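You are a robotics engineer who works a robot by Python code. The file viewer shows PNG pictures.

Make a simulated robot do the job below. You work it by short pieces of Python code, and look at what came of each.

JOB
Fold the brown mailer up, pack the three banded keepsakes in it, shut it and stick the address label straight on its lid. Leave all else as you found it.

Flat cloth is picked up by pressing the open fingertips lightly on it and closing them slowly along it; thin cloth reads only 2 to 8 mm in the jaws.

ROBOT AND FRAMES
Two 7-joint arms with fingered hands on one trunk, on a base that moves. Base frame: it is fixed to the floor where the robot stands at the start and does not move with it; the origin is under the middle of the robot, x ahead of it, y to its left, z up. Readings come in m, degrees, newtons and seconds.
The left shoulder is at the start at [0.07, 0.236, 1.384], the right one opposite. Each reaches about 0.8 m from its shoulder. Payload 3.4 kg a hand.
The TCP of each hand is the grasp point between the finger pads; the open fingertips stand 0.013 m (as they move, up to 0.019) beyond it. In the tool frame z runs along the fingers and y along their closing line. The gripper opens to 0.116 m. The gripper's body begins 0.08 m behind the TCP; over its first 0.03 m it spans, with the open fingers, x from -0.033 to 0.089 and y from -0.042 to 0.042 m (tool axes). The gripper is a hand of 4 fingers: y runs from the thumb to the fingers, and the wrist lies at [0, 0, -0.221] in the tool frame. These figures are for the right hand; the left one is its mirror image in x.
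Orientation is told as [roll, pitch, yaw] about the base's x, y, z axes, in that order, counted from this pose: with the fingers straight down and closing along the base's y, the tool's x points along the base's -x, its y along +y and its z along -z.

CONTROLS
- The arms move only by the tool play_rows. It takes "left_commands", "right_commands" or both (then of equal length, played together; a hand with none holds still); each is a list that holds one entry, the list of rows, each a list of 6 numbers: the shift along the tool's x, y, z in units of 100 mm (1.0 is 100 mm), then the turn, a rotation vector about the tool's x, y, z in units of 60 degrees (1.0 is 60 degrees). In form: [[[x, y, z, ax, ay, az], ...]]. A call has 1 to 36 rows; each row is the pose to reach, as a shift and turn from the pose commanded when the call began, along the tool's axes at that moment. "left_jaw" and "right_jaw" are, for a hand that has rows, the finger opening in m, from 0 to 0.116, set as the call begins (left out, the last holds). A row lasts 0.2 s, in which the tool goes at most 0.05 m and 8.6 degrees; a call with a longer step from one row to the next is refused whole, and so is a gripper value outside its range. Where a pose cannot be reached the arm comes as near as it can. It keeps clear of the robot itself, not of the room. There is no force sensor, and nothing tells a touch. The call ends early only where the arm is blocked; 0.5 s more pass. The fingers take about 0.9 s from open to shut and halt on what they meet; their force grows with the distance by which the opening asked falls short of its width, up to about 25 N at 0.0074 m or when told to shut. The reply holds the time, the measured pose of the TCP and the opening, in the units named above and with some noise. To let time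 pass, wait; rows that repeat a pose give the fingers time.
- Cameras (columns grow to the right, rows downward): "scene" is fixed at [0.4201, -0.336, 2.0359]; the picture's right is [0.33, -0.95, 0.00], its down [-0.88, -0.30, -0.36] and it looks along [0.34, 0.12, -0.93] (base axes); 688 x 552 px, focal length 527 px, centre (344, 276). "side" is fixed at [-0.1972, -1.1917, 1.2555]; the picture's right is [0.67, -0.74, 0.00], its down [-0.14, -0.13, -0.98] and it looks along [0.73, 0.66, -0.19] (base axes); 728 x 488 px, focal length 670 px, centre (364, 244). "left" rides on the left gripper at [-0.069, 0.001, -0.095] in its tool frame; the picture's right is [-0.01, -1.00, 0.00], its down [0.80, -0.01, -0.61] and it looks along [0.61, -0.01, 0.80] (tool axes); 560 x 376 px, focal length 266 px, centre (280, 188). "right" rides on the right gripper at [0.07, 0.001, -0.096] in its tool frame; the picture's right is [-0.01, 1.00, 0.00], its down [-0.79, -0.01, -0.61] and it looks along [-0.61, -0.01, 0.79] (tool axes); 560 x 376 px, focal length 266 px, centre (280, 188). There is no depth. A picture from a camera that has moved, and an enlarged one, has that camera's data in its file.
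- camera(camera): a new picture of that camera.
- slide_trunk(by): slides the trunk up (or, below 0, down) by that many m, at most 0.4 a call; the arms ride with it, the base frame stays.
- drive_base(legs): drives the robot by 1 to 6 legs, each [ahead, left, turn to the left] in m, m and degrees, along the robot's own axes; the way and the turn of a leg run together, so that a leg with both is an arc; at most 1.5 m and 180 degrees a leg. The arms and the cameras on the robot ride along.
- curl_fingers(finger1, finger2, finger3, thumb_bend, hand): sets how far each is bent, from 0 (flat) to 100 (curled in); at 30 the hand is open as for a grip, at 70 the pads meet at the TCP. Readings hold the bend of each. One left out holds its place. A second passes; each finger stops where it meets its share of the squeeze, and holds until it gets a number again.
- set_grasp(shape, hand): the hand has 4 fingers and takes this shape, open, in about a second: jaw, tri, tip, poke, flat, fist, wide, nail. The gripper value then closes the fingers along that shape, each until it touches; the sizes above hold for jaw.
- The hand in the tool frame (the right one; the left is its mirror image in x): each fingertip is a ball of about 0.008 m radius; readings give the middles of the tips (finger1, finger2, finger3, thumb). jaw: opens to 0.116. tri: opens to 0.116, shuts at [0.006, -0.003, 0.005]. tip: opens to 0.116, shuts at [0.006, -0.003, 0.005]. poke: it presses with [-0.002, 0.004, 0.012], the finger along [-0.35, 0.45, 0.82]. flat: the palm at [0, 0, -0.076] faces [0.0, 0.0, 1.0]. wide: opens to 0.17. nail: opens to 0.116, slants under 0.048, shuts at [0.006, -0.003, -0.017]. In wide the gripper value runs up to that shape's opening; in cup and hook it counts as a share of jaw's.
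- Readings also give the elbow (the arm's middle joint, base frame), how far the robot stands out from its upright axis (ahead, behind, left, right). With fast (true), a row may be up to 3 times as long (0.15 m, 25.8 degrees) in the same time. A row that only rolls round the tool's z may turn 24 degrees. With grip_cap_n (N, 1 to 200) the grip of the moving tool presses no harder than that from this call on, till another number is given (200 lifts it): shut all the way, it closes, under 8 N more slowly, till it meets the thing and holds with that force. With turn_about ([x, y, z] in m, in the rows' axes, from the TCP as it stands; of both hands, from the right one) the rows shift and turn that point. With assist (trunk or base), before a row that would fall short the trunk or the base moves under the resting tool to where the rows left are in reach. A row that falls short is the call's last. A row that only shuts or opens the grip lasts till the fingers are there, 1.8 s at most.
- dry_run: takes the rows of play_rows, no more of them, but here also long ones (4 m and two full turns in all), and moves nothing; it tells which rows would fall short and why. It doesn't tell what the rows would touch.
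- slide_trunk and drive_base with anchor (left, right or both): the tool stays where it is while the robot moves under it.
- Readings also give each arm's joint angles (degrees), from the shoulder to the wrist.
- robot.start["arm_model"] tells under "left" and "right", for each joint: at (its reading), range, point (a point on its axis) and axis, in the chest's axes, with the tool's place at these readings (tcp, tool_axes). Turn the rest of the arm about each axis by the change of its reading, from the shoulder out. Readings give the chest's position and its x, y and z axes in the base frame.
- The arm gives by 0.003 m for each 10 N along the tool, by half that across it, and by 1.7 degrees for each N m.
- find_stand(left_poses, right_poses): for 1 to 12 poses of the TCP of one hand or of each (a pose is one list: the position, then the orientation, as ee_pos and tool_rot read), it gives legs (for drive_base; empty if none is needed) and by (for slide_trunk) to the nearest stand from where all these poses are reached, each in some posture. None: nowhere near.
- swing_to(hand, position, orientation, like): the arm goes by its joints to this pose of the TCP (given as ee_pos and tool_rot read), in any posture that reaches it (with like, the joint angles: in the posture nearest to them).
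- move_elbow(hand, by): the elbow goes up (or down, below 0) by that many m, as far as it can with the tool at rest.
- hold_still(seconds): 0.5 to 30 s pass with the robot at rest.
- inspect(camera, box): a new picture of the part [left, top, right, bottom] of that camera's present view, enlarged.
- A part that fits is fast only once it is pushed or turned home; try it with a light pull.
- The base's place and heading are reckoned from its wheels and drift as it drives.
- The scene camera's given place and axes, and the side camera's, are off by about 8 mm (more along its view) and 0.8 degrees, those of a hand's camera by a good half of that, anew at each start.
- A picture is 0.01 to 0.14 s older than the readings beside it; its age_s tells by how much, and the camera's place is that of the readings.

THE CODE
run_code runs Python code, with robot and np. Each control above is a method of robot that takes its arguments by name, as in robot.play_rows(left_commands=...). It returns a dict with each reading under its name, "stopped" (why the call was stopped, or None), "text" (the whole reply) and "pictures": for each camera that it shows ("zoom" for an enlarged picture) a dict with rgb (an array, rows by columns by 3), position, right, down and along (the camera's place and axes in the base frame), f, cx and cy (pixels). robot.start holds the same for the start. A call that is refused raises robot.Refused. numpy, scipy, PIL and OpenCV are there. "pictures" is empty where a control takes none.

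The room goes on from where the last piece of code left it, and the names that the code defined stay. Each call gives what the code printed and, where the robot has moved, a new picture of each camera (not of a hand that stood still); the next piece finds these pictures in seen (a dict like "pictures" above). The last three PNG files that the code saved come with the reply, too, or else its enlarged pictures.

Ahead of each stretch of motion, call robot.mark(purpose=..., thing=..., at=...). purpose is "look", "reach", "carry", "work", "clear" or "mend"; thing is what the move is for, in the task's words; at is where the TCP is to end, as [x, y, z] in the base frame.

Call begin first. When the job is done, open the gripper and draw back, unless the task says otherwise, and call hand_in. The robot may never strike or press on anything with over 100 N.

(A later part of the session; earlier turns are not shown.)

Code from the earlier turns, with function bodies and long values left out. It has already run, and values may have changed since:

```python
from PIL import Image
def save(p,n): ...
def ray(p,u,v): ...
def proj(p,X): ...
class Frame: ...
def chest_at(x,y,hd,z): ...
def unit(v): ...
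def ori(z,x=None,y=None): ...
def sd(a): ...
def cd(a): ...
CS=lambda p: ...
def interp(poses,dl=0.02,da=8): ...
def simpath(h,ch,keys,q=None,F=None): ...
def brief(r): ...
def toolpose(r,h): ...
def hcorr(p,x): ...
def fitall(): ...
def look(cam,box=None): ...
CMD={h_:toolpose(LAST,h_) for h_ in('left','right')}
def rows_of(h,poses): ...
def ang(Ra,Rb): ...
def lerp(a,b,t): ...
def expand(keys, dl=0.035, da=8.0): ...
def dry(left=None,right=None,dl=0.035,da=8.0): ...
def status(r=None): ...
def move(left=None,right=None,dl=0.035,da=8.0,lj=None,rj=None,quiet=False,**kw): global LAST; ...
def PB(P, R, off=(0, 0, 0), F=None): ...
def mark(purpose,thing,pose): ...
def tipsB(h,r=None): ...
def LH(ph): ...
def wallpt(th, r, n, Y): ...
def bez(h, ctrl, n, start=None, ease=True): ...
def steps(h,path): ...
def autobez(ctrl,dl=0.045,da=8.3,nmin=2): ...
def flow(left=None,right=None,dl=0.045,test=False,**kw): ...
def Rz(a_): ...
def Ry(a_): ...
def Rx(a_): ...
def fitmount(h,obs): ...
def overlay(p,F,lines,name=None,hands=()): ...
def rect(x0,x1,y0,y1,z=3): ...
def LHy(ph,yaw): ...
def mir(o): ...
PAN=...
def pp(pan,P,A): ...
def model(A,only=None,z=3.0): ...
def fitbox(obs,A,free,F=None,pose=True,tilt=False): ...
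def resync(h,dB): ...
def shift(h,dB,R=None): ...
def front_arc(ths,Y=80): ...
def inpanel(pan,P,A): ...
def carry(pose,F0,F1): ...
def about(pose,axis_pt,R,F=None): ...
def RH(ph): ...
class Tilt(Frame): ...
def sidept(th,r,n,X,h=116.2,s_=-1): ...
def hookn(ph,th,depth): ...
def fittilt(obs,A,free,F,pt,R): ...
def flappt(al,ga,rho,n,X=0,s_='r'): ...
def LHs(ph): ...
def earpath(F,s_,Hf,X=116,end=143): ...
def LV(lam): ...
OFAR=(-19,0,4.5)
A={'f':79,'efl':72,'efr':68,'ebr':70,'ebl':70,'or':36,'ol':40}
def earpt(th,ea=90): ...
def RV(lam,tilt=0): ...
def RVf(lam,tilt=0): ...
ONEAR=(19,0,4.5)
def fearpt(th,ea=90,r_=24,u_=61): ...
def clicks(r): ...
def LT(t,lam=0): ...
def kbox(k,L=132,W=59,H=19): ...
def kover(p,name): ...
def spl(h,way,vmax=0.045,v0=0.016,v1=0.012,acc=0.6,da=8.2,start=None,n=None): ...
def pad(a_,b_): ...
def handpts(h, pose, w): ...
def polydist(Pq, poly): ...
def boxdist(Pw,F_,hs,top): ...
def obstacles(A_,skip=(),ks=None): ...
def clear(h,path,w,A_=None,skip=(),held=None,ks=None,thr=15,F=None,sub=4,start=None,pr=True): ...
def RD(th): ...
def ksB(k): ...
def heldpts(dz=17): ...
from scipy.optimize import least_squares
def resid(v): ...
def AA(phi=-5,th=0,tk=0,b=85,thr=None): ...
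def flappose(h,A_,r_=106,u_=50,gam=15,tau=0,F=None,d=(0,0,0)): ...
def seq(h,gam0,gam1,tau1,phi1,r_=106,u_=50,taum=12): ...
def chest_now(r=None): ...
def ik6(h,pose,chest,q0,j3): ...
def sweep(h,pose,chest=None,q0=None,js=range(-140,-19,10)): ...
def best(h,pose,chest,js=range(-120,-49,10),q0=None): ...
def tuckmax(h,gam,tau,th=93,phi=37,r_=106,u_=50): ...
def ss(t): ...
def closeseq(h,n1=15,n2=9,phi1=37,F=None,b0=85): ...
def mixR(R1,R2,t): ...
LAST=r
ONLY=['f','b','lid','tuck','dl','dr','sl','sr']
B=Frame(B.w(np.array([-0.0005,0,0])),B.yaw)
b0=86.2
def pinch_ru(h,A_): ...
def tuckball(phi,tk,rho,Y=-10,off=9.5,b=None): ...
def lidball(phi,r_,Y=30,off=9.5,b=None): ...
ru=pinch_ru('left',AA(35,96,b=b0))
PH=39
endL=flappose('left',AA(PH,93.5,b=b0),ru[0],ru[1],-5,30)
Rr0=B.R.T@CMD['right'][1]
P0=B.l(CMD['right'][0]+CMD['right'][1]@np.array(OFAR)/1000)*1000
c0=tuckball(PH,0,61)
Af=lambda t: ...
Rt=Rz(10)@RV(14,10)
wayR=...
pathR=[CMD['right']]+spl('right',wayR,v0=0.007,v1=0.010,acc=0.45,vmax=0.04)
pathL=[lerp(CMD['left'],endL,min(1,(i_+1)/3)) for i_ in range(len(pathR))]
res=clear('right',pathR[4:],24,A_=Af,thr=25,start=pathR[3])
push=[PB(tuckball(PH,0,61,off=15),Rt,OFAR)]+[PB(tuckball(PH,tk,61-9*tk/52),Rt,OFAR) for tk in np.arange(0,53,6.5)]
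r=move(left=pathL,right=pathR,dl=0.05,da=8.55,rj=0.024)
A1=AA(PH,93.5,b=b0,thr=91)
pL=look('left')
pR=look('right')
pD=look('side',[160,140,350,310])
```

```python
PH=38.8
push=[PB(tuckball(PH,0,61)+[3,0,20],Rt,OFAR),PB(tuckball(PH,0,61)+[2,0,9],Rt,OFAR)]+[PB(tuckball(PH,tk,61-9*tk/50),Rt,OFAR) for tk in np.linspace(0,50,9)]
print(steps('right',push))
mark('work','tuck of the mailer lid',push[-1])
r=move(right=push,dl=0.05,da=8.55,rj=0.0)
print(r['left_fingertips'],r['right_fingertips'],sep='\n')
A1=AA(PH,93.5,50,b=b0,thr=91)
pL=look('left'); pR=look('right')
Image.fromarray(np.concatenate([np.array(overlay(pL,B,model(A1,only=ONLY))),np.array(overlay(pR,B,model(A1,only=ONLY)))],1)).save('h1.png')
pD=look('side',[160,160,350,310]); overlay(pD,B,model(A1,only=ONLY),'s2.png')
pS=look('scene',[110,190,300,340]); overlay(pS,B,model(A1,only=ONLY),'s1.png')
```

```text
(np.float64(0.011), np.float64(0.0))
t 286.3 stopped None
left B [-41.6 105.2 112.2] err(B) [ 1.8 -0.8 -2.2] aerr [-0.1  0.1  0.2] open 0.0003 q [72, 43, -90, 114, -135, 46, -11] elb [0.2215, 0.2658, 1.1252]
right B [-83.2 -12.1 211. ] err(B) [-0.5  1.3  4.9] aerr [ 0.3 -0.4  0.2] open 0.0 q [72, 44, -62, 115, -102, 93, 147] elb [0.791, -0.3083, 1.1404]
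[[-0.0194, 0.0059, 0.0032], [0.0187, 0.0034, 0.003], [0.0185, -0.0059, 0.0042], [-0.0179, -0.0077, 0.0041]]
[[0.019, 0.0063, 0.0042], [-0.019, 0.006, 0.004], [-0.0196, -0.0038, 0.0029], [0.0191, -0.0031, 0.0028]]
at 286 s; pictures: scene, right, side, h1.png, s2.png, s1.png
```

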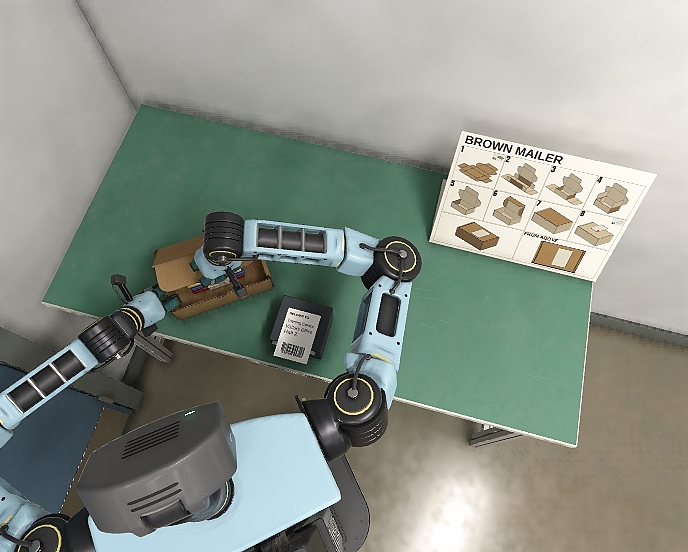

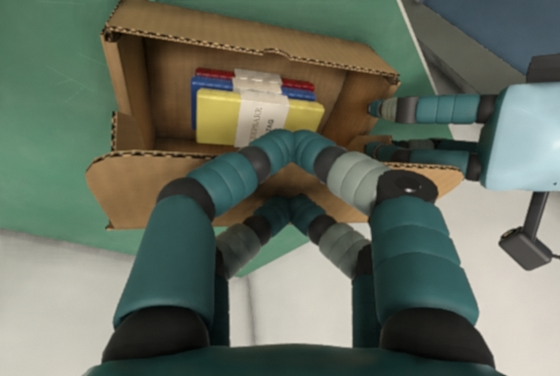

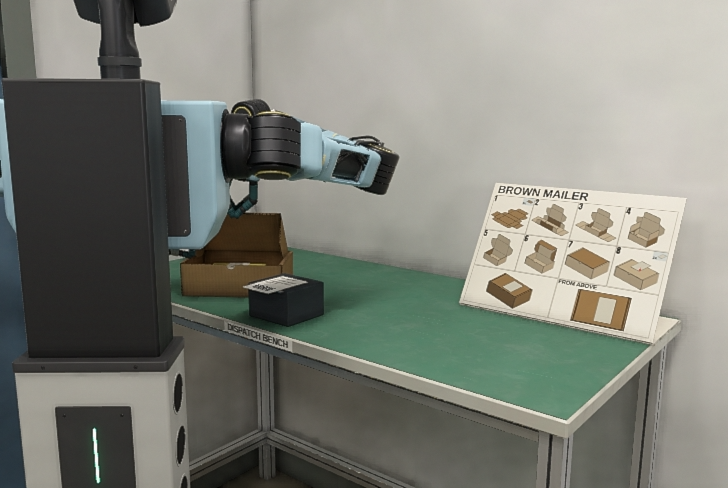

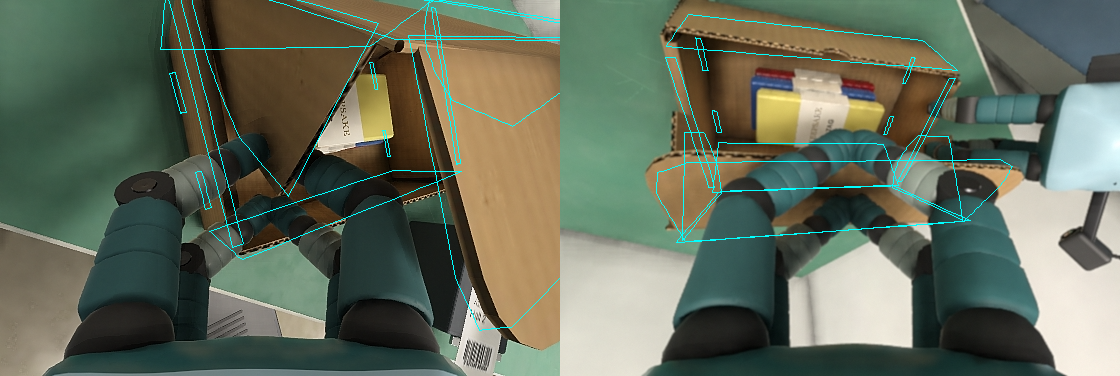

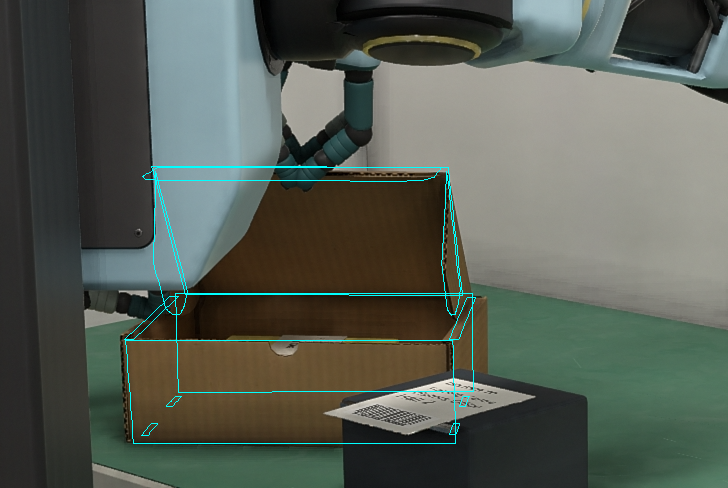

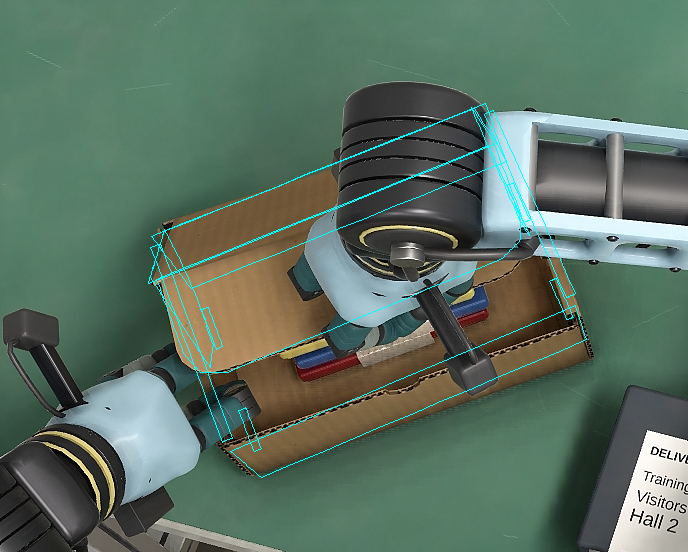

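```python
pS=look('scene',[135,215,295,335]); save(pS,'s0.png')
zR=look('right',[70,0,480,275]); save(zR,'r1.png')
zD=look('side',[170,200,310,305]); save(zD,'s2.png')
```

```text
at 286 s; pictures: s0.png, r1.png, s2.png
```

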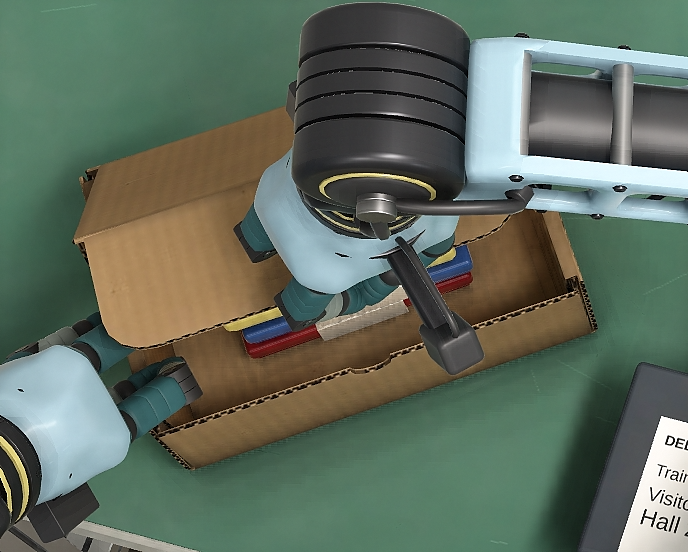

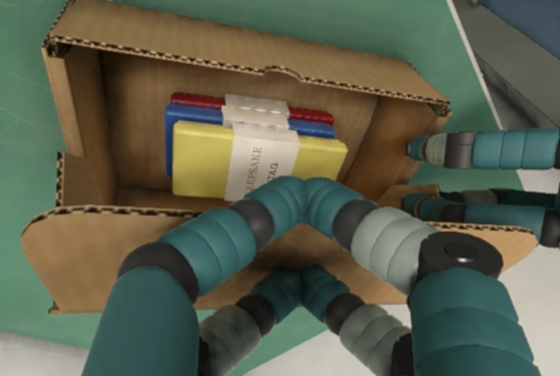

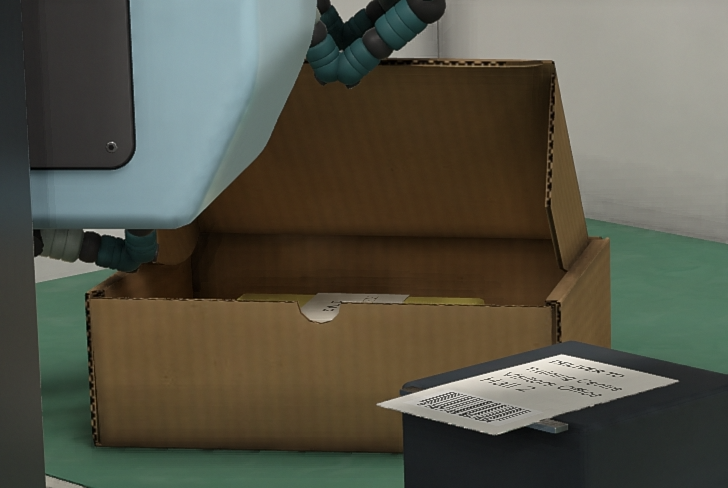

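```python
obs=[(pS,'f',(-155,116.2,1.5),(155,434)),(pS,'f',(-155,-116.2,1.5),(579,289)),(pS,'base',(-77.4,121,1),(192,468)),(pS,'base',(-77.4,-121,1),(597,329)),(pS,'lid',(303.5,108.3,0),(76,242)),
     (pS,'tuck',(376.5,84,1.5),(137,347)),(zD,'lid',(303.5,-108.3,0),(554,62)),(zD,'base',(-77.4,121,1),(94,445)),(zD,'f',(-155,-116.2,1.5),(553,305)),(zD,'ol',(-77.4,198,0),(86,294))]
G,A2=fitbox(obs,A1,['lid','tuck','f','b'])
obsR=[(zR,'f',(-155,-116.2,1.5),(47,41)),(zR,'f',(-155,116.2,1.5),(447,106)),(zR,'lid',(303.5,-108.3,0),(50,311)),(zR,'dr',(272.8,-177.3,1.5),(61,154)),(zR,'base',(-77.4,-121,1),(72,0))][:4]
G2,A3=fitbox(obsR,A2,['lid'],F=G)
overlay(pS,G,model(A2,only=ONLY),'s1.png'); overlay(zR,G,model(A2,only=ONLY),'r1.png'); overlay(zD,G,model(A2,only=ONLY),'s2.png')
po=toolpose(LAST,'right'); P=G.l(po[0]+po[1]@np.array(OFAR)/1000)*1000
Q=pp('tuck',[(303.5,0,1.5),(304.5,0,1.5),(303.5,0,0.5)],A2); print(P,'rho',(P-Q[0])@(Q[1]-Q[0]),'off',(P-Q[0])@(Q[2]-Q[0]))
clear('left',[toolpose(LAST,'left')],4,A_=A2,start=toolpose(LAST,'left'),skip=('dl',),thr=15,F=G)
```

```text
pose shift [-1.2 -3.4 -4.7] {'lid': np.float64(38.1), 'tuck': np.float64(32.3), 'f': np.float64(84.9), 'b': np.float64(92.4)} res [ 0.9 -1.1 -0.4  0.6 -2.9  0.2  1.7 -0.4 -0.8  1.5  3.8 -2.3 -0.8 -0.7 -0.7  0.5 -1.1  0.6 -0.2  0. ]
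pose shift [ 0.6 -0.1  0.8] {'lid': np.float64(37.2)} res [ 1.1  0.8 -0.8 -0.9 -1.8  2.1  1.4 -2.2]
[-62.0529 -10.4525 211.3728] rho 42.06520677378035 off 6.361039628743143
left 1 rows; close: {'tuck': (8.8, 'palm', 1.0), 'ol': (5.9, 'dist', 1.0), 'sl': (4.3, 'dist', 1.0), 'il': (4.3, 'dist', 1.0)}
at 286 s; pictures: s1.png, r1.png, s2.png
```

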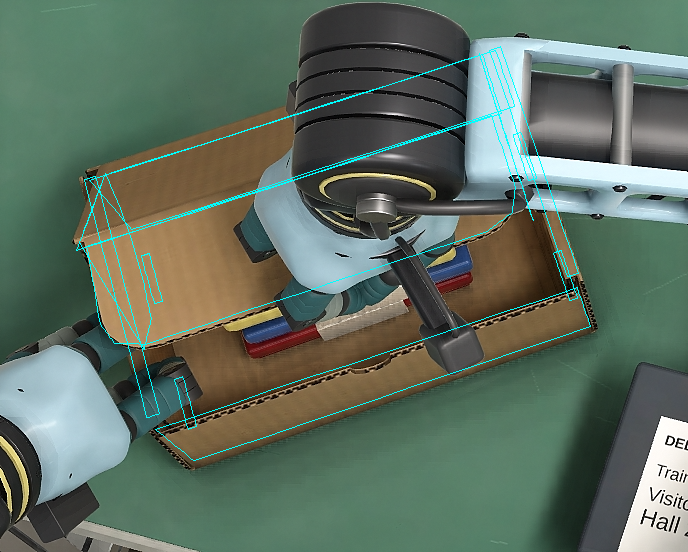

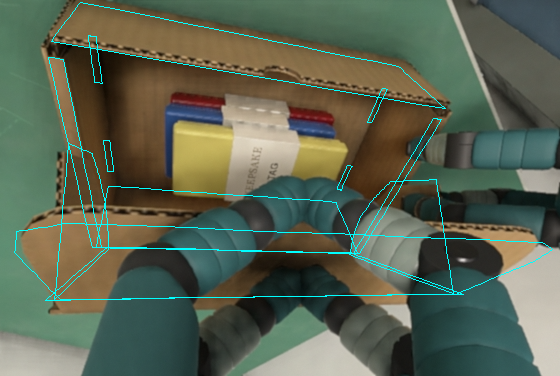

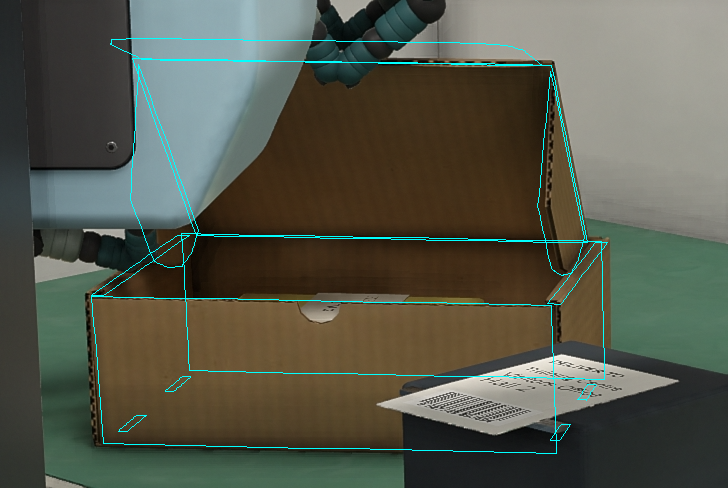

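```python
def fit2(obs,lines,A_,free,F=None,dxy=(-1.9,0.3)):
    # obs: points; lines: (pic,panel,P1,P2,uv) uv lies on the edge P1-P2. Fixed cameras get the odometry offset dxy.
    F=F or B
    def mk(v):
        G_=Frame(F.o+F.R@np.array([v[0],v[1],0])/1000,F.yaw+v[2]); A2_=dict(A_); A2_.update({k:v[3+j] for j,k in enumerate(free)}); return G_,A2_
    def res(v):
        G_,A2_=mk(v); r_=list(v[:3]*0.01)+[0.02*(v[3+j]-A_.get(k,0)) for j,k in enumerate(free)]
        for p,pan,P,uv in obs:
            X_=G_.w(pp(pan,P,A2_)/1000); r_+=list((proj(p,X_)-uv)/p['f']*np.linalg.norm(X_-p['position'])*1000)
        for p,pan,P1,P2,uv in lines:
            X1,X2=G_.w(pp(pan,P1,A2_)/1000),G_.w(pp(pan,P2,A2_)/1000); o_,d_=ray(p,*uv); n_=np.cross(d_,X2-X1); n_/=np.linalg.norm(n_); r_.append((X1-o_)@n_*1000)
        return r_
    s_=least_squares(res,np.r_[0,0,0,[A_.get(k,0) for k in free]]); G_,A2_=mk(s_.x)
    print('shift',s_.x[:3].round(1),{k:round(float(A2_[k]),1) for k in free},'res',s_.fun[3+len(free):].round(1)); return G_,A2_
TIP=((376.5,-84,1.5),(376.5,84,1.5))
lines=[(zD,'tuck',*TIP,(470,63)),(zD,'tuck',*TIP,(420,62)),(zR,'tuck',*TIP,(80,210)),(zR,'tuck',*TIP,(490,225)),(pS,'tuck',*TIP,(190,334)),(pS,'tuck',*TIP,(490,232)),
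       (pS,'lid',(154.8,-100,-0.5),(154.8,100,-0.5),(200,134)),(zR,'lid',(303.5,-100,0),(303.5,100,0),(80,313))]
obs_=[o_ for o_ in obs if o_[1]!='tuck']+obsR[:2]
G,A2=fit2(obs_,lines,A1,['lid','tuck','f','b'])
overlay(pS,G,model(A2,only=ONLY),'s1.png'); overlay(zR,G,model(A2,only=ONLY),'r1.png')
def contact(h,pan,x0,A_,F,off=OFAR):
    po=toolpose(LAST,h); P=F.l(po[0]+po[1]@np.array(off)/1000)*1000
    Q=pp(pan,[(x0,0,1.5),(x0+1,0,1.5),(x0,0,0.5)],A_); return np.round(P,1),round((P-Q[0])@(Q[1]-Q[0]),1),round((P-Q[0])@(Q[2]-Q[0]),1)
print(contact('right','tuck',303.5,A2,G))
clear('left',[toolpose(LAST,'left')],4,A_=A2,start=toolpose(LAST,'left'),skip=('dl',),thr=15,F=G)
```

```text
shift [-1.3 -3.4 -4.2] {'lid': 41.8, 'tuck': 40.2, 'f': 85.1, 'b': 89.2} res [ 1.8 -0.6 -0.  -0.7 -1.9  1.   2.1 -1.5 -1.1 -0.9  0.3 -0.9 -0.4  0.9 -0.2  0.3  0.1  0.3  1.4 -0.4 -0.5 -0.6  0.9  0.7 -1.2  0.3 -0.7 -0.8  1.1 -0.9]
(array([-62.1,  -9.9, 211.4]), np.float64(44.6), np.float64(12.3))
left 1 rows; close: {'tuck': (6.8, 'prox', 0.25), 'ol': (5.8, 'dist', 1.0), 'sl': (4.2, 'dist', 1.0), 'il': (4.2, 'dist', 1.0)}
at 286 s; pictures: s1.png, r1.png
```

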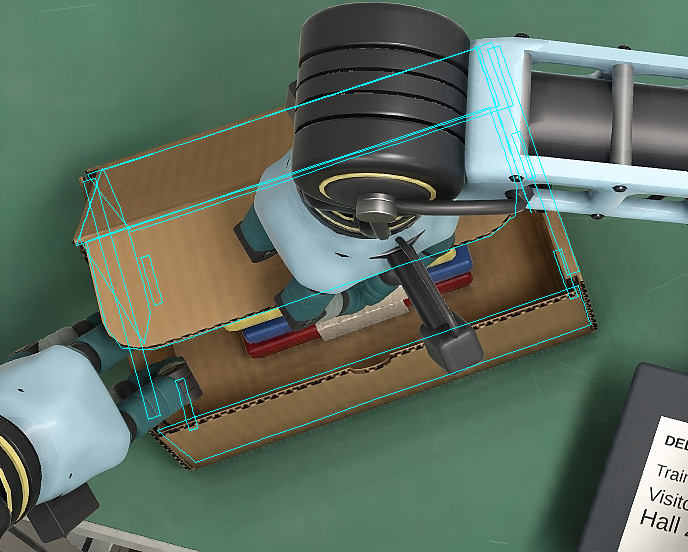

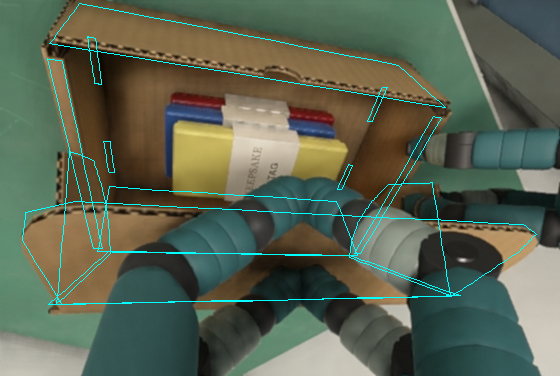

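```python
B=G; b0=89; A['b']=89.2; A['f']=85
ru=pinch_ru('left',AA(41,93,b=b0)); print(ru)
po=toolpose(LAST,'left'); 
for g_,t_ in[(-5,30),(-8,30),(-8,27),(-10,28)]:
    q_=flappose('left',AA(41,93,b=b0),ru[0],ru[1],g_,t_); print(g_,t_,round(ang(q_[1],po[1]),1),np.round((q_[0]-po[0])*1000,1))
def tuckmax2(po,phi,th=93):
    S,rad,N=handpts('left',po,4); Sb=(S-B.o)@B.R*1000
    for tk in range(30,110,1):
        d_=polydist(Sb,pp('tuck',[(x_,y_,1.5) for x_,y_ in PAN['tuck'][3]],AA(phi,th,tk,b=b0)))-1.5-rad
        if d_.min()<0.5: return tk
    return 110
for phi,g_,t_ in[(41,-5,35),(39,0,35),(38,5,35),(37,10,35),(36,12,35),(35,15,35),(35,20,35)]:
    q_=flappose('left',AA(phi,92.5,b=b0),ru[0],ru[1],g_,t_)
    res=clear('left',[q_],4,A_=AA(phi,92.5,b=b0),start=q_,skip=('dl','tuck'),thr=30,pr=False)
    print(phi,g_,t_,'tuck max',tuckmax2(q_,phi),'spine',min(v[0] for v in res.values()),best('left',q_,chest_now(),js=range(-110,-59,10)))
for ln in(20,25,30,35):
    q_=PB(tuckball(37,72,45),Rz(10)@RV(ln,10),OFAR); print(ln,best('right',q_,chest_now(),js=range(-90,-39,10)))
```

```text
[100.6  55.4   0.2]
-5 30 5.3 [-0.6  1.2 -0.7]
-8 30 5.0 [-0.9  1.   0.3]
-8 27 4.5 [-0.9  0.8  0.4]
-10 28 5.3 [-1.1  0.7  1. ]
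41 -5 35 tuck max 58 spine 2.2 (np.float64(32.0), [88, 44, -110, 112, -129, 25, -13], [0.22, 0.28, 1.18])
39 0 35 tuck max 63 spine 4.6 (np.float64(31.0), [79, 46, -100, 113, -133, 30, -17], [0.21, 0.27, 1.15])
38 5 35 tuck max 66 spine 4.7 (np.float64(27.0), [50, 44, -70, 114, -137, 40, -35], [0.19, 0.25, 1.06])
37 10 35 tuck max 69 spine 4.9 (np.float64(22.0), [40, 42, -60, 115, -142, 42, -41], [0.18, 0.23, 1.03])
36 12 35 tuck max 70 spine 6.4 (np.float64(21.0), [39, 42, -60, 115, -143, 42, -40], [0.18, 0.23, 1.03])
35 15 35 tuck max 73 spine 7.5 (np.float64(18.0), [39, 42, -60, 115, -146, 41, -40], [0.18, 0.22, 1.03])
35 20 35 tuck max 77 spine 5.8 (np.float64(10.0), [36, 42, -60, 116, -154, 37, -38], [0.17, 0.22, 1.02])
20 (np.float64(19.0), [66, 44, -60, 119, -113, 91, 153], [0.79, -0.31, 1.12])
25 (np.float64(20.0), [55, 41, -50, 124, -123, 95, 152], [0.77, -0.31, 1.08])
30 (np.float64(17.0), [52, 43, -50, 127, -129, 93, 153], [0.77, -0.32, 1.07])
35 (np.float64(13.0), [48, 44, -50, 131, -136, 91, 155], [0.77, -0.33, 1.07])
at 286 s; pictures: none, as the robot has not moved
```

```python
endL=flappose('left',AA(37,92.5,b=b0),ru[0],ru[1],10,35)
Rr0=B.R.T@CMD['right'][1]; Rt=Rz(10)@RV(27,10)
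n_=7; pathL=[];pathR=[];As=[]
Rl0=B.R.T@CMD['left'][1]; Rl1=B.R.T@endL[1]
Pl0=B.l(CMD['left'][0]+CMD['left'][1]@np.array(OFAR)/1000)*1000; Pl1=B.l(endL[0]+endL[1]@np.array(OFAR)/1000)*1000
Pr0=B.l(CMD['right'][0]+CMD['right'][1]@np.array(OFAR)/1000)*1000
d0=Pr0-tuckball(41,40.2,44.6,Y=Pr0[1]); print(Pl0,Pl1,Pr0,d0)
for i_ in range(1,n_+1):
    tl=min(1,i_/5); t_=i_/n_; ph=41-4*tl; tk=40.2+(68-40.2)*t_
    pathL.append(PB(Pl0+(Pl1-Pl0)*tl,mixR(Rl0,Rl1,tl),OFAR))
    pathR.append(PB(tuckball(ph,tk,44.6+0.5*t_,Y=Pr0[1])+d0*(1-t_),mixR(Rr0,Rt,t_),OFAR)); As.append(AA(ph,92.5,tk,b=b0))
Af=lambda t:As[min(int(np.ceil(t))-1,len(As)-1)]
clear('left',pathL,4,A_=Af,skip=('dl',),sub=1); clear('right',pathR,0,A_=Af,sub=1)
print(steps('left',pathL),steps('right',pathR))
r=dry(left=pathL,right=pathR,dl=0.05,da=8.55); assert 'every row' in r['text']
mark('work','tuck of the mailer lid',pathR[-1])
r=move(left=pathL,right=pathR,dl=0.05,da=8.55)
print(r['left_fingertips'],r['right_fingertips'],sep='\n')
A1=As[-1]
pS=look('scene',[135,215,295,335]); overlay(pS,B,model(A1,only=ONLY),'s1.png')
zR=look('right',[30,0,530,335]); overlay(zR,B,model(A1,only=ONLY),'r1.png')
zD=look('side',[170,200,310,305]); overlay(zD,B,model(A1,only=ONLY),'s2.png')
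```

```text
[-31.927  106.1638 121.8484] [-27.0749 105.8835 127.022 ] [-61.4894 -11.1677 206.3019] [ 1.0182  0.     -2.1228]
left 7 rows; close: {'tuck': (1.0, 'prox', 7.0), 'ol': (6.0, 'dist', 7.0), 'sl': (4.9, 'dist', 5.0), 'il': (4.9, 'dist', 5.0)}
right 7 rows; close: {'tuck': (-5.7, 'dist', 1.0)}
(np.float64(0.0016), np.float64(3.1)) (np.float64(0.0035), np.float64(2.0))
7 rows: every row is in reach
left fingertips at the last pose, as now bent (base frame): [[0.676, 0.171, 0.944], [0.659, 0.151, 0.917], [0.661, 0.143, 0.92], [0.68, 0.159, 0.948]]
right fingertips at the last pose, as now bent (base frame): [[0.702, 0.037, 0.999], [0.726, 0.061, 1.016], [0.733, 0.054, 1.015], [0.708, 0.03, 0.998]]
t 288.2 stopped None
left B [-42.3 107.  114.2] err(B) [ 0.5 -0.7 -1.4] aerr [0.6 0.5 0.6] open 0.0004 q [66, 47, -90, 115, -149, 33, -15] elb [0.201, 0.2668, 1.112]
right B [-77.4 -14.3 193.6] err(B) [-0.7 -0.7  1.9] aerr [ 0.3 -0.  -0.1] open 0.0 q [68, 49, -64, 126, -118, 86, 158] elb [0.7921, -0.3295, 1.1282]
[[-0.0181, 0.0069, 0.0025], [0.0187, 0.0034, 0.003], [0.0185, -0.0059, 0.0042], [-0.0196, -0.0074, 0.0041]]
[[0.019, 0.0063, 0.0042], [-0.019, 0.006, 0.004], [-0.0196, -0.0038, 0.0029], [0.0191, -0.0031, 0.0028]]
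at 288 s; pictures: scene, right, left, side, s1.png, r1.png, s2.png
```

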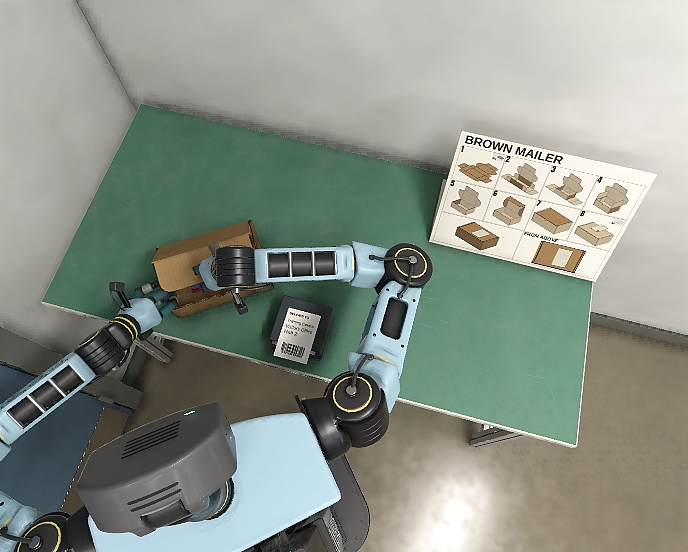

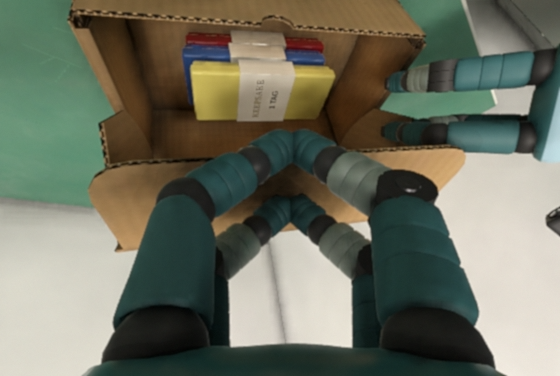

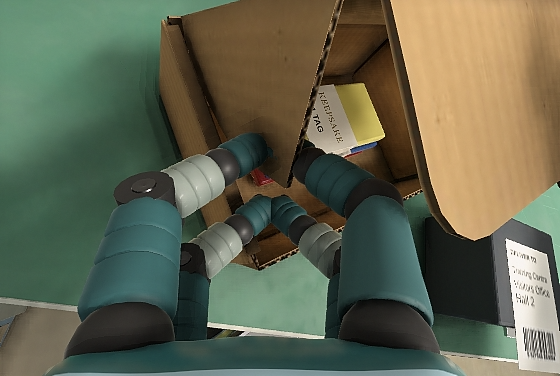

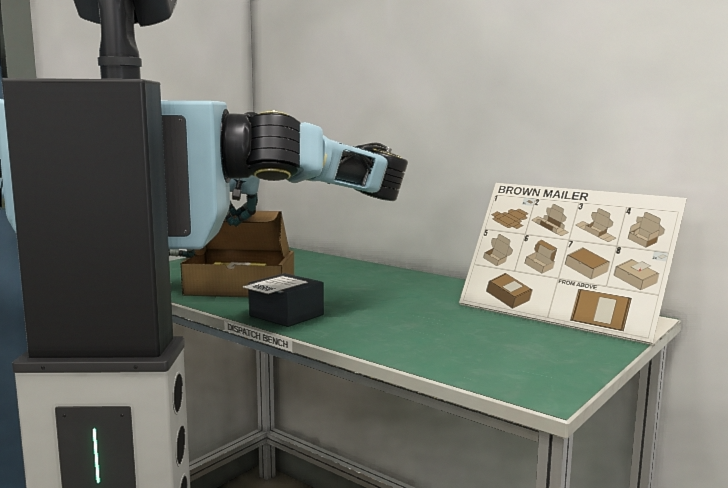

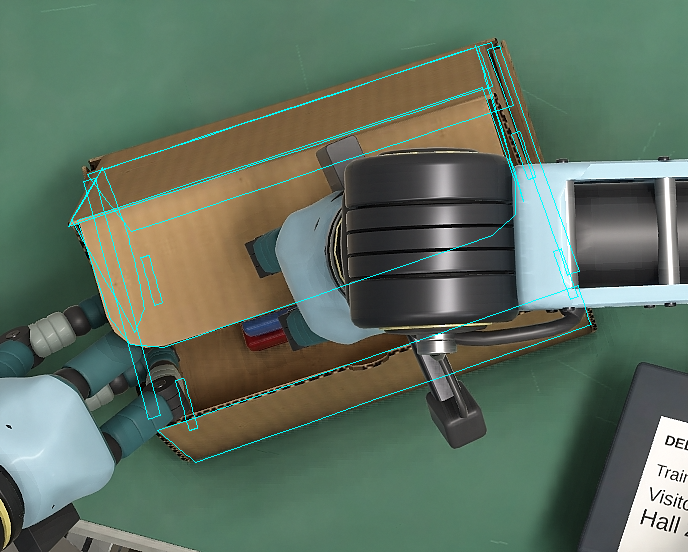

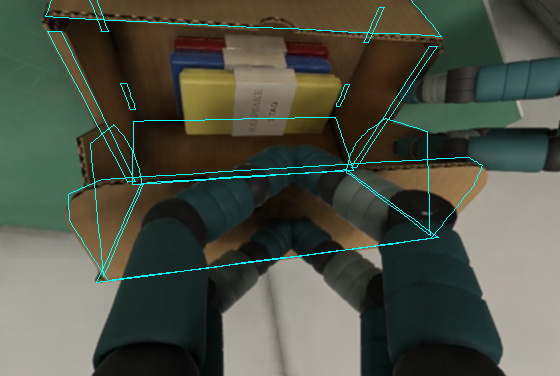

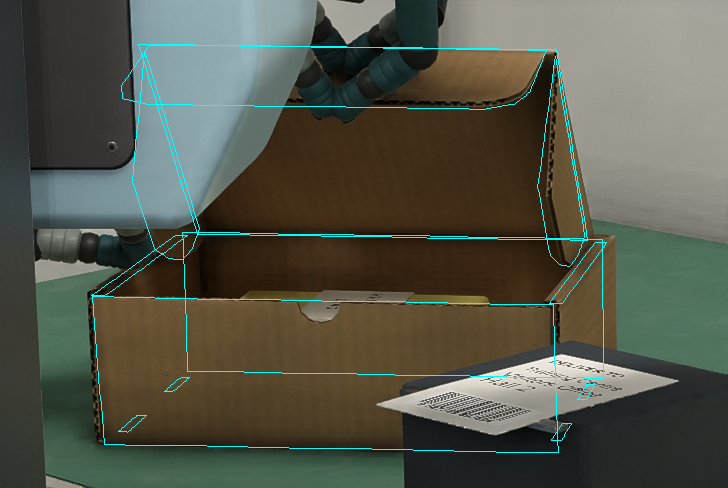

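```python
z1=look('side',[262,235,304,270]); save(z1,'s2.png')
z2=look('right',[70,60,220,200]); save(z2,'r1.png')
z3=look('scene',[232,215,278,262]); save(z3,'s1.png')
```

```text
at 288 s; pictures: s2.png, r1.png, s1.png
```

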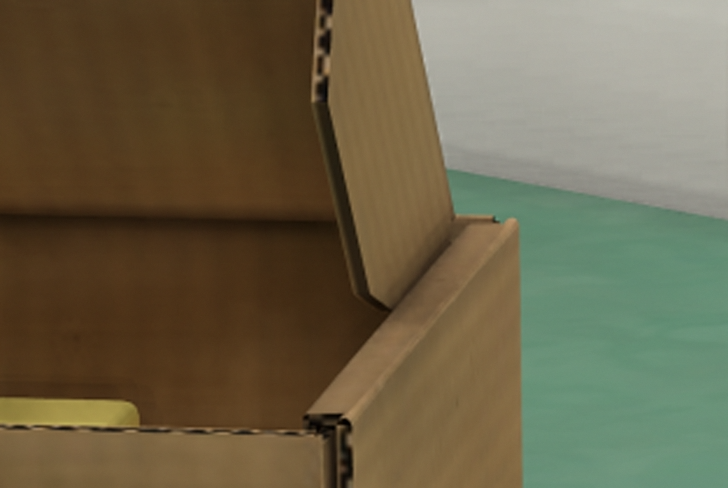

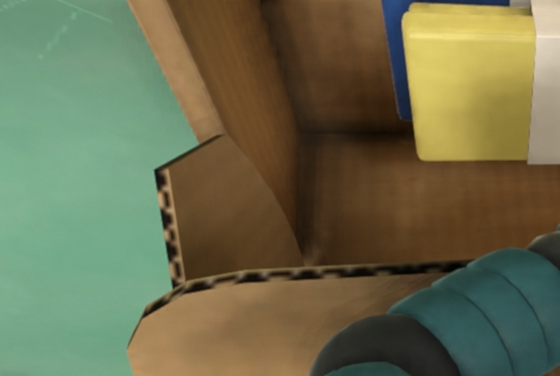

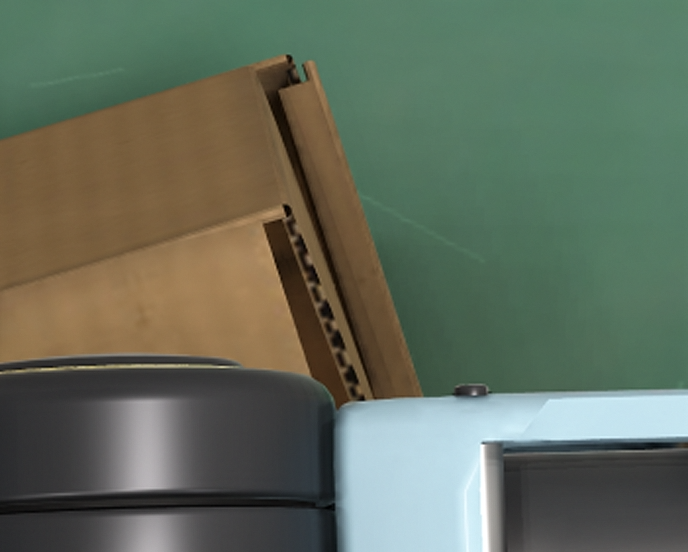

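```python
obs=[(pS,'f',(-155,116.2,1.5),(158,431)),(pS,'base',(-77.4,121,1),(194,463)),(pS,'base',(-77.4,-121,1),(597,326)),(pS,'lid',(303.5,108.3,0),(70,225)),(pS,'lid',(303.5,-108.3,0),(497,96)),
     (pS,'tuck',(376.5,84,1.5),(133,345)),(zD,'lid',(303.5,-108.3,0),(556,52)),(zD,'f',(-155,-116.2,1.5),(555,303)),(zR,'f',(-155,-116.2,1.5),(46,17)),(zR,'f',(-155,116.2,1.5),(443,45)),(zR,'lid',(303.5,-108.3,0),(96,282))]
lines=[(zD,'tuck',*TIP,(470,104)),(zD,'tuck',*TIP,(400,102)),(zR,'tuck',*TIP,(130,181)),(zR,'tuck',*TIP,(450,163)),(pS,'lid',(154.8,-100,-0.5),(154.8,100,-0.5),(300,96))]
G,A2=fit2(obs,lines,A1,['lid','tuck','f','b'])
print(contact('right','tuck',303.5,A2,G))
B=G; b0=A2['b']; PH=A2['lid']-90+b0; TK=A2['tuck']; A['b']=b0; print('phi',PH)
Aex=AA(PH,88,TK,b=b0)
Rl0=B.R.T@CMD['left'][1]; Pl0=B.l(CMD['left'][0]+CMD['left'][1]@np.array(OFAR)/1000)*1000; print(Pl0)
for w_ in(12,16):
  for dz in(-8,-3,2,8):
    for dy in(3,7):
        pth=[PB(Pl0+[-4,dy,0],Rl0,OFAR),PB(Pl0+[-20,dy,dz/2],Rl0,OFAR),PB(Pl0+[-40,dy+3,dz],Rl0,OFAR),PB(Pl0+[-46,45,dz+8],Rl0,OFAR)]
        print(w_,dz,dy,clear('left',pth[1:],w_,A_=Aex,start=pth[0],thr=8,pr=False))
```

```text
shift [ 1.9 -0.1 -1.2] {'lid': 39.7, 'tuck': 60.8, 'f': 85.7, 'b': 89.1} res [-2.8 -3.2 -5.7  0.3  0.8  1.3 -1.5 -1.1 -1.8 -2.8 12.6  1.9 -0.4  0.2 -2.8  1.2  1.5 -1.5 -2.4 -2.9 -0.1 -1.5  1.9  1.5  0.1  0.7 -0. ]
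(array([-60.2, -13. , 198.2]), np.float64(43.5), np.float64(9.7))
phi 38.80055059481647
[-31.0985 105.3621 127.022 ]
12 -8 3 {'f': (-1.7, 'dist', 1.5), 'tuck': (4.8, 'prox', 0.25), 'dl': (-0.7, 'dist', 0.75), 'ol': (-1.7, 'dist', 1.25), 'sl': (-1.1, 'dist', 1.25), 'il': (0.5, 'dist', 1.0)}
12 -8 7 {'f': (0.5, 'dist', 1.5), 'tuck': (6.0, 'prox', 0.25), 'dl': (-0.3, 'dist', 0.25), 'ol': (-1.1, 'dist', 1.25), 'sl': (-0.5, 'dist', 1.25), 'il': (2.9, 'dist', 1.0)}
12 -3 3 {'f': (1.8, 'dist', 1.5), 'tuck': (4.3, 'prox', 0.25), 'dl': (-0.7, 'dist', 0.75), 'ol': (1.4, 'dist', 1.25), 'sl': (1.8, 'dist', 1.0), 'il': (2.8, 'dist', 1.0)}
12 -3 7 {'f': (3.5, 'dist', 1.5), 'tuck': (5.4, 'prox', 0.25), 'dl': (-0.3, 'dist', 0.25), 'ol': (1.9, 'dist', 1.25), 'sl': (2.0, 'dist', 1.0), 'il': (4.8, 'dist', 1.0)}
12 2 3 {'f': (5.5, 'dist', 1.5), 'tuck': (3.7, 'prox', 0.25), 'dl': (-0.7, 'dist', 1.0), 'ol': (3.6, 'dist', 0.25), 'sl': (3.5, 'dist', 0.25), 'il': (4.4, 'dist', 0.25)}
12 2 7 {'f': (6.7, 'dist', 1.5), 'tuck': (4.8, 'prox', 0.25), 'dl': (-0.3, 'dist', 0.25), 'ol': (3.8, 'dist', 0.25), 'sl': (3.8, 'dist', 0.25), 'il': (6.3, 'dist', 0.25)}
12 8 3 {'tuck': (2.9, 'prox', 0.5), 'dl': (-0.7, 'dist', 1.0), 'ol': (4.3, 'dist', 0.25), 'sl': (4.3, 'dist', 0.25), 'il': (5.1, 'dist', 0.25)}
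12 8 7 {'tuck': (4.0, 'prox', 0.5), 'dl': (-0.3, 'dist', 0.25), 'ol': (4.5, 'dist', 0.25), 'sl': (4.5, 'dist', 0.25), 'il': (6.9, 'dist', 0.25)}
16 -8 3 {'f': (-1.5, 'dist', 1.75), 'tuck': (4.4, 'prox', 0.25), 'dl': (0.9, 'dist', 0.75), 'ol': (-2.5, 'dist', 1.25), 'sl': (-2.0, 'dist', 1.25), 'il': (0.8, 'dist', 1.0)}
16 -8 7 {'f': (1.3, 'dist', 1.5), 'tuck': (5.4, 'prox', 0.25), 'dl': (1.4, 'dist', 0.25), 'ol': (-1.1, 'dist', 1.25), 'sl': (-0.7, 'dist', 1.25), 'il': (3.6, 'dist', 1.0)}
16 -3 3 {'f': (1.7, 'dist', 1.5), 'tuck': (3.8, 'prox', 0.25), 'dl': (1.0, 'dist', 0.75), 'ol': (0.6, 'dist', 1.25), 'sl': (0.9, 'dist', 1.0), 'il': (2.8, 'dist', 1.0)}
16 -3 7 {'f': (3.9, 'dist', 1.5), 'tuck': (4.8, 'prox', 0.25), 'dl': (1.4, 'dist', 0.25), 'ol': (1.7, 'dist', 1.25), 'sl': (1.7, 'dist', 1.0), 'il': (5.3, 'dist', 1.0)}
16 2 3 {'f': (5.2, 'dist', 1.5), 'tuck': (3.3, 'prox', 0.25), 'dl': (1.0, 'dist', 1.0), 'ol': (2.7, 'dist', 0.25), 'sl': (2.7, 'dist', 0.25), 'il': (4.4, 'dist', 0.25)}
16 2 7 {'f': (6.9, 'dist', 1.5), 'tuck': (4.2, 'prox', 0.25), 'dl': (1.4, 'dist', 0.25), 'ol': (3.4, 'dist', 0.25), 'sl': (3.4, 'dist', 0.25), 'il': (6.6, 'dist', 0.25)}
16 8 3 {'tuck': (2.5, 'prox', 0.5), 'dl': (1.0, 'dist', 1.0), 'ol': (3.4, 'dist', 0.25), 'sl': (3.4, 'dist', 0.25), 'il': (5.0, 'dist', 0.25)}
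16 8 7 {'tuck': (3.5, 'prox', 0.25), 'dl': (1.4, 'dist', 0.25), 'ol': (4.1, 'dist', 0.25), 'sl': (4.1, 'dist', 0.25), 'il': (7.2, 'dist', 0.25)}
at 288 s; pictures: none, as the robot has not moved
```

```python
obs=[o_ for o_ in obs if o_[1]!='tuck']
G,A2=fit2(obs,lines,A2,['lid','tuck','f','b'])
print(contact('right','tuck',303.5,A2,G))
B=G; b0=A2['b']; PH=A2['lid']-90+b0; TK=A2['tuck']; A['b']=b0; print('phi',PH)
Aex=AA(PH,88,TK,b=b0)
Rl0=B.R.T@CMD['left'][1]; Pl0=B.l(CMD['left'][0]+CMD['left'][1]@np.array(OFAR)/1000)*1000; print(Pl0)
Rlt=LT(22,-14) if (LT(22,-14)[0,2]>0) else LT(22,14)
print(np.round(Rlt.T,2))
cl=lidball(PH,118,Y=45); print('lid contact',cl)
def near2far(P,R): return np.array(P)+R@(np.array(OFAR)-np.array(ONEAR))
hovL=PB(cl+np.array([cd(PH),0,sd(PH)])*20+[0,0,4],Rlt,ONEAR)
wayL=[PB(Pl0+[-3,6,0],Rl0,OFAR),PB(Pl0+[-20,7,2],Rl0,OFAR),PB(Pl0+[-40,11,5],Rl0,OFAR),PB(Pl0+[-47,42,16],Rl0,OFAR),PB((-45,185,185),mixR(Rl0,Rlt,0.35),OFAR),PB((30,160,225),mixR(Rl0,Rlt,0.8),OFAR),PB(near2far(cl+[20,45,34],Rlt),Rlt,OFAR),hovL]
pa=spl('left',wayL[:3],v0=0.006,v1=0.014,vmax=0.014); pb=spl('left',wayL[3:],start=wayL[2],v0=0.016,v1=0.01,vmax=0.042)
pathL=pa+pb
clear('left',pa,16,A_=Aex,thr=10); clear('left',pb,16,A_=Aex,thr=22,start=pa[-1]); print(steps('left',pathL))
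r=dry(left=pathL,dl=0.05,da=8.55)
print(best('left',hovL,chest_now(),js=range(-110,-59,10)))
S1,r1,_=handpts('left',hovL,0); S2,r2,_=handpts('right',CMD['right'],0)
print('hands apart',(np.linalg.norm(S1[:,None]-S2[None],axis=2)*1000-r1[:,None]-r2[None]).min())
```

```text
shift [-0.  -0.6  0.5] {'lid': 39.1, 'tuck': 61.5, 'f': 85.8, 'b': 89.7} res [-1.2 -2.8 -4.1  0.9  1.7 -0.  -0.2  0.5 -1.  -2.9  0.3  0.3 -1.2  0.9  0.1 -0.  -3.1 -4.  -1.1 -1.5  0.9  0.5 -0.8 -0.9 -0.8]
(array([-60.3, -11.9, 198.2]), np.float64(42.4), np.float64(10.2))
phi 38.87063159418457
[-30.1644 106.2383 127.022 ]
[[-0.97 -0.09 -0.22]
 [ 0.    0.93 -0.37]
 [ 0.24 -0.36 -0.9 ]]
lid contact [  9.9904  45.     177.8318]
left 4 rows; close: {'f': (9.2, 'dist', 3.0), 'tuck': (1.9, 'prox', 0.25), 'dl': (0.8, 'dist', 0.25), 'ol': (2.5, 'dist', 0.25), 'sl': (2.4, 'dist', 0.25), 'il': (3.9, 'dist', 0.25)}
left 10 rows; close: {'f': (16.9, 'dist', 0.25), 'lid': (18.2, 'dist', 10.0), 'tuck': (19.6, 'dist', 0.25), 'dl': (18.5, 'dist', 0.25), 'ol': (17.2, 'dist', 0.25), 'sl': (19.5, 'dist', 0.25)}
(np.float64(0.0399), np.float64(7.3))
14 rows: every row is in reach
left fingertips at the last pose, as now bent (base frame): [[0.782, 0.186, 1.02], [0.759, 0.157, 1.012], [0.764, 0.15, 1.016], [0.791, 0.176, 1.025]]
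(np.float64(32.0), [93, 9, -90, 61, -83, 67, -42], [0.38, 0.21, 1.21])
hands apart 71.83689649460077
at 288 s; pictures: scene, side
```

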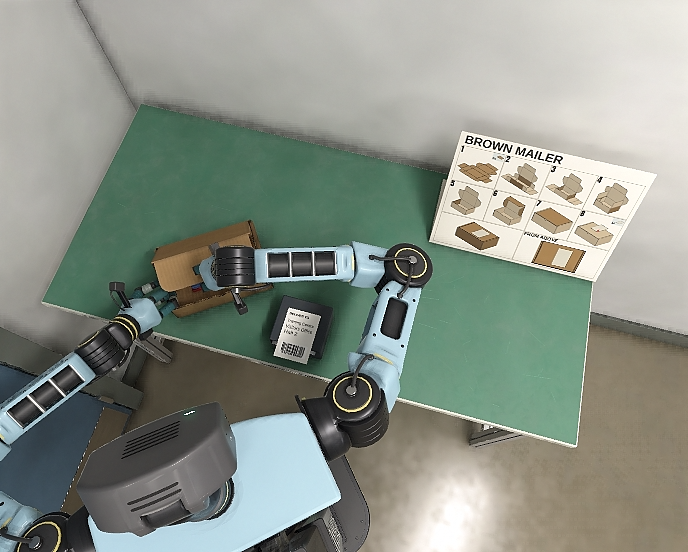

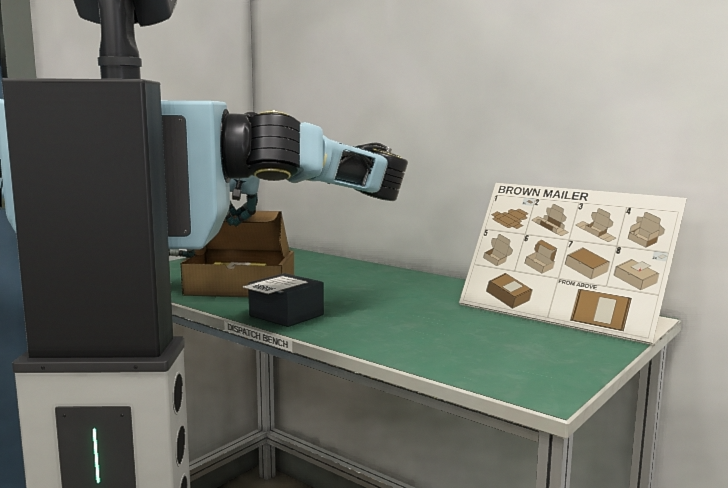

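```python
Rlt=LT(18,14); YL=28
cl=lidball(PH,118,Y=YL); hovL=PB(cl+np.array([cd(PH),0,sd(PH)])*20+[0,0,4],Rlt,ONEAR)
wayL=[PB(Pl0+[-3,6,0],Rl0,OFAR),PB(Pl0+[-20,7,2],Rl0,OFAR),PB(Pl0+[-40,11,5],Rl0,OFAR),PB(Pl0+[-48,42,16],Rl0,OFAR),PB((-45,185,185),mixR(Rl0,Rlt,0.35),OFAR),PB((32,160,228),mixR(Rl0,Rlt,0.8),OFAR),PB(near2far(cl+[24,45,36],Rlt),Rlt,OFAR),hovL]
pa=spl('left',wayL[:3],v0=0.006,v1=0.014,vmax=0.014); pb=spl('left',wayL[3:],start=wayL[2],v0=0.016,v1=0.01,vmax=0.042)
pathL=[CMD['left']]+pa+pb
res=clear('left',pb,16,A_=Aex,thr=22,start=pa[-1]); assert all(v[0]>14 for v in res.values())
S1,r1,_=handpts('left',hovL,0); print('hands apart',(np.linalg.norm(S1[:,None]-S2[None],axis=2)*1000-r1[:,None]-r2[None]).min())
r=dry(left=pathL,dl=0.05,da=8.55); assert 'every row' in r['text']
mark('reach','lid of the mailer',hovL)
r=move(left=pathL,dl=0.05,da=8.55,lj=0.016)
pS=look('scene',[135,205,305,335]); overlay(pS,B,model(Aex,only=ONLY),'s1.png')
zR=look('right',[30,0,530,335]); overlay(zR,B,model(Aex,only=ONLY),'r1.png')
zD=look('side',[170,200,310,305]); overlay(zD,B,model(Aex,only=ONLY),'s2.png')
```

```text
left 11 rows; close: {'f': (16.7, 'dist', 0.25), 'lid': (18.9, 'dist', 11.0), 'tuck': (19.7, 'dist', 0.25), 'dl': (18.3, 'dist', 0.25), 'ol': (17.1, 'dist', 0.25), 'sl': (19.5, 'dist', 0.25)}
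hands apart 63.38566702959183
16 rows: every row is in reach
left fingertips at the last pose, as now bent (base frame): [[0.793, 0.172, 1.021], [0.769, 0.144, 1.013], [0.775, 0.137, 1.016], [0.802, 0.162, 1.025]]
t 292.7 stopped None
left B [ 44.6  30.5 204.2] err(B) [ 1.7 -0.3  1.3] aerr [-0.3 -0.1  0. ] open 0.017 q [94, 4, -90, 57, -86, 69, -40] elb [0.3932, 0.1891, 1.2139]
right B [-79.7 -13.9 192.1] err(B) [-1.4 -0.   0.4] aerr [0.4 0.1 0.1] open 0.0 q [68, 49, -64, 126, -118, 86, 158] elb [0.7921, -0.3295, 1.1282]
at 293 s; pictures: scene, left, side, s1.png, r1.png, s2.png
```

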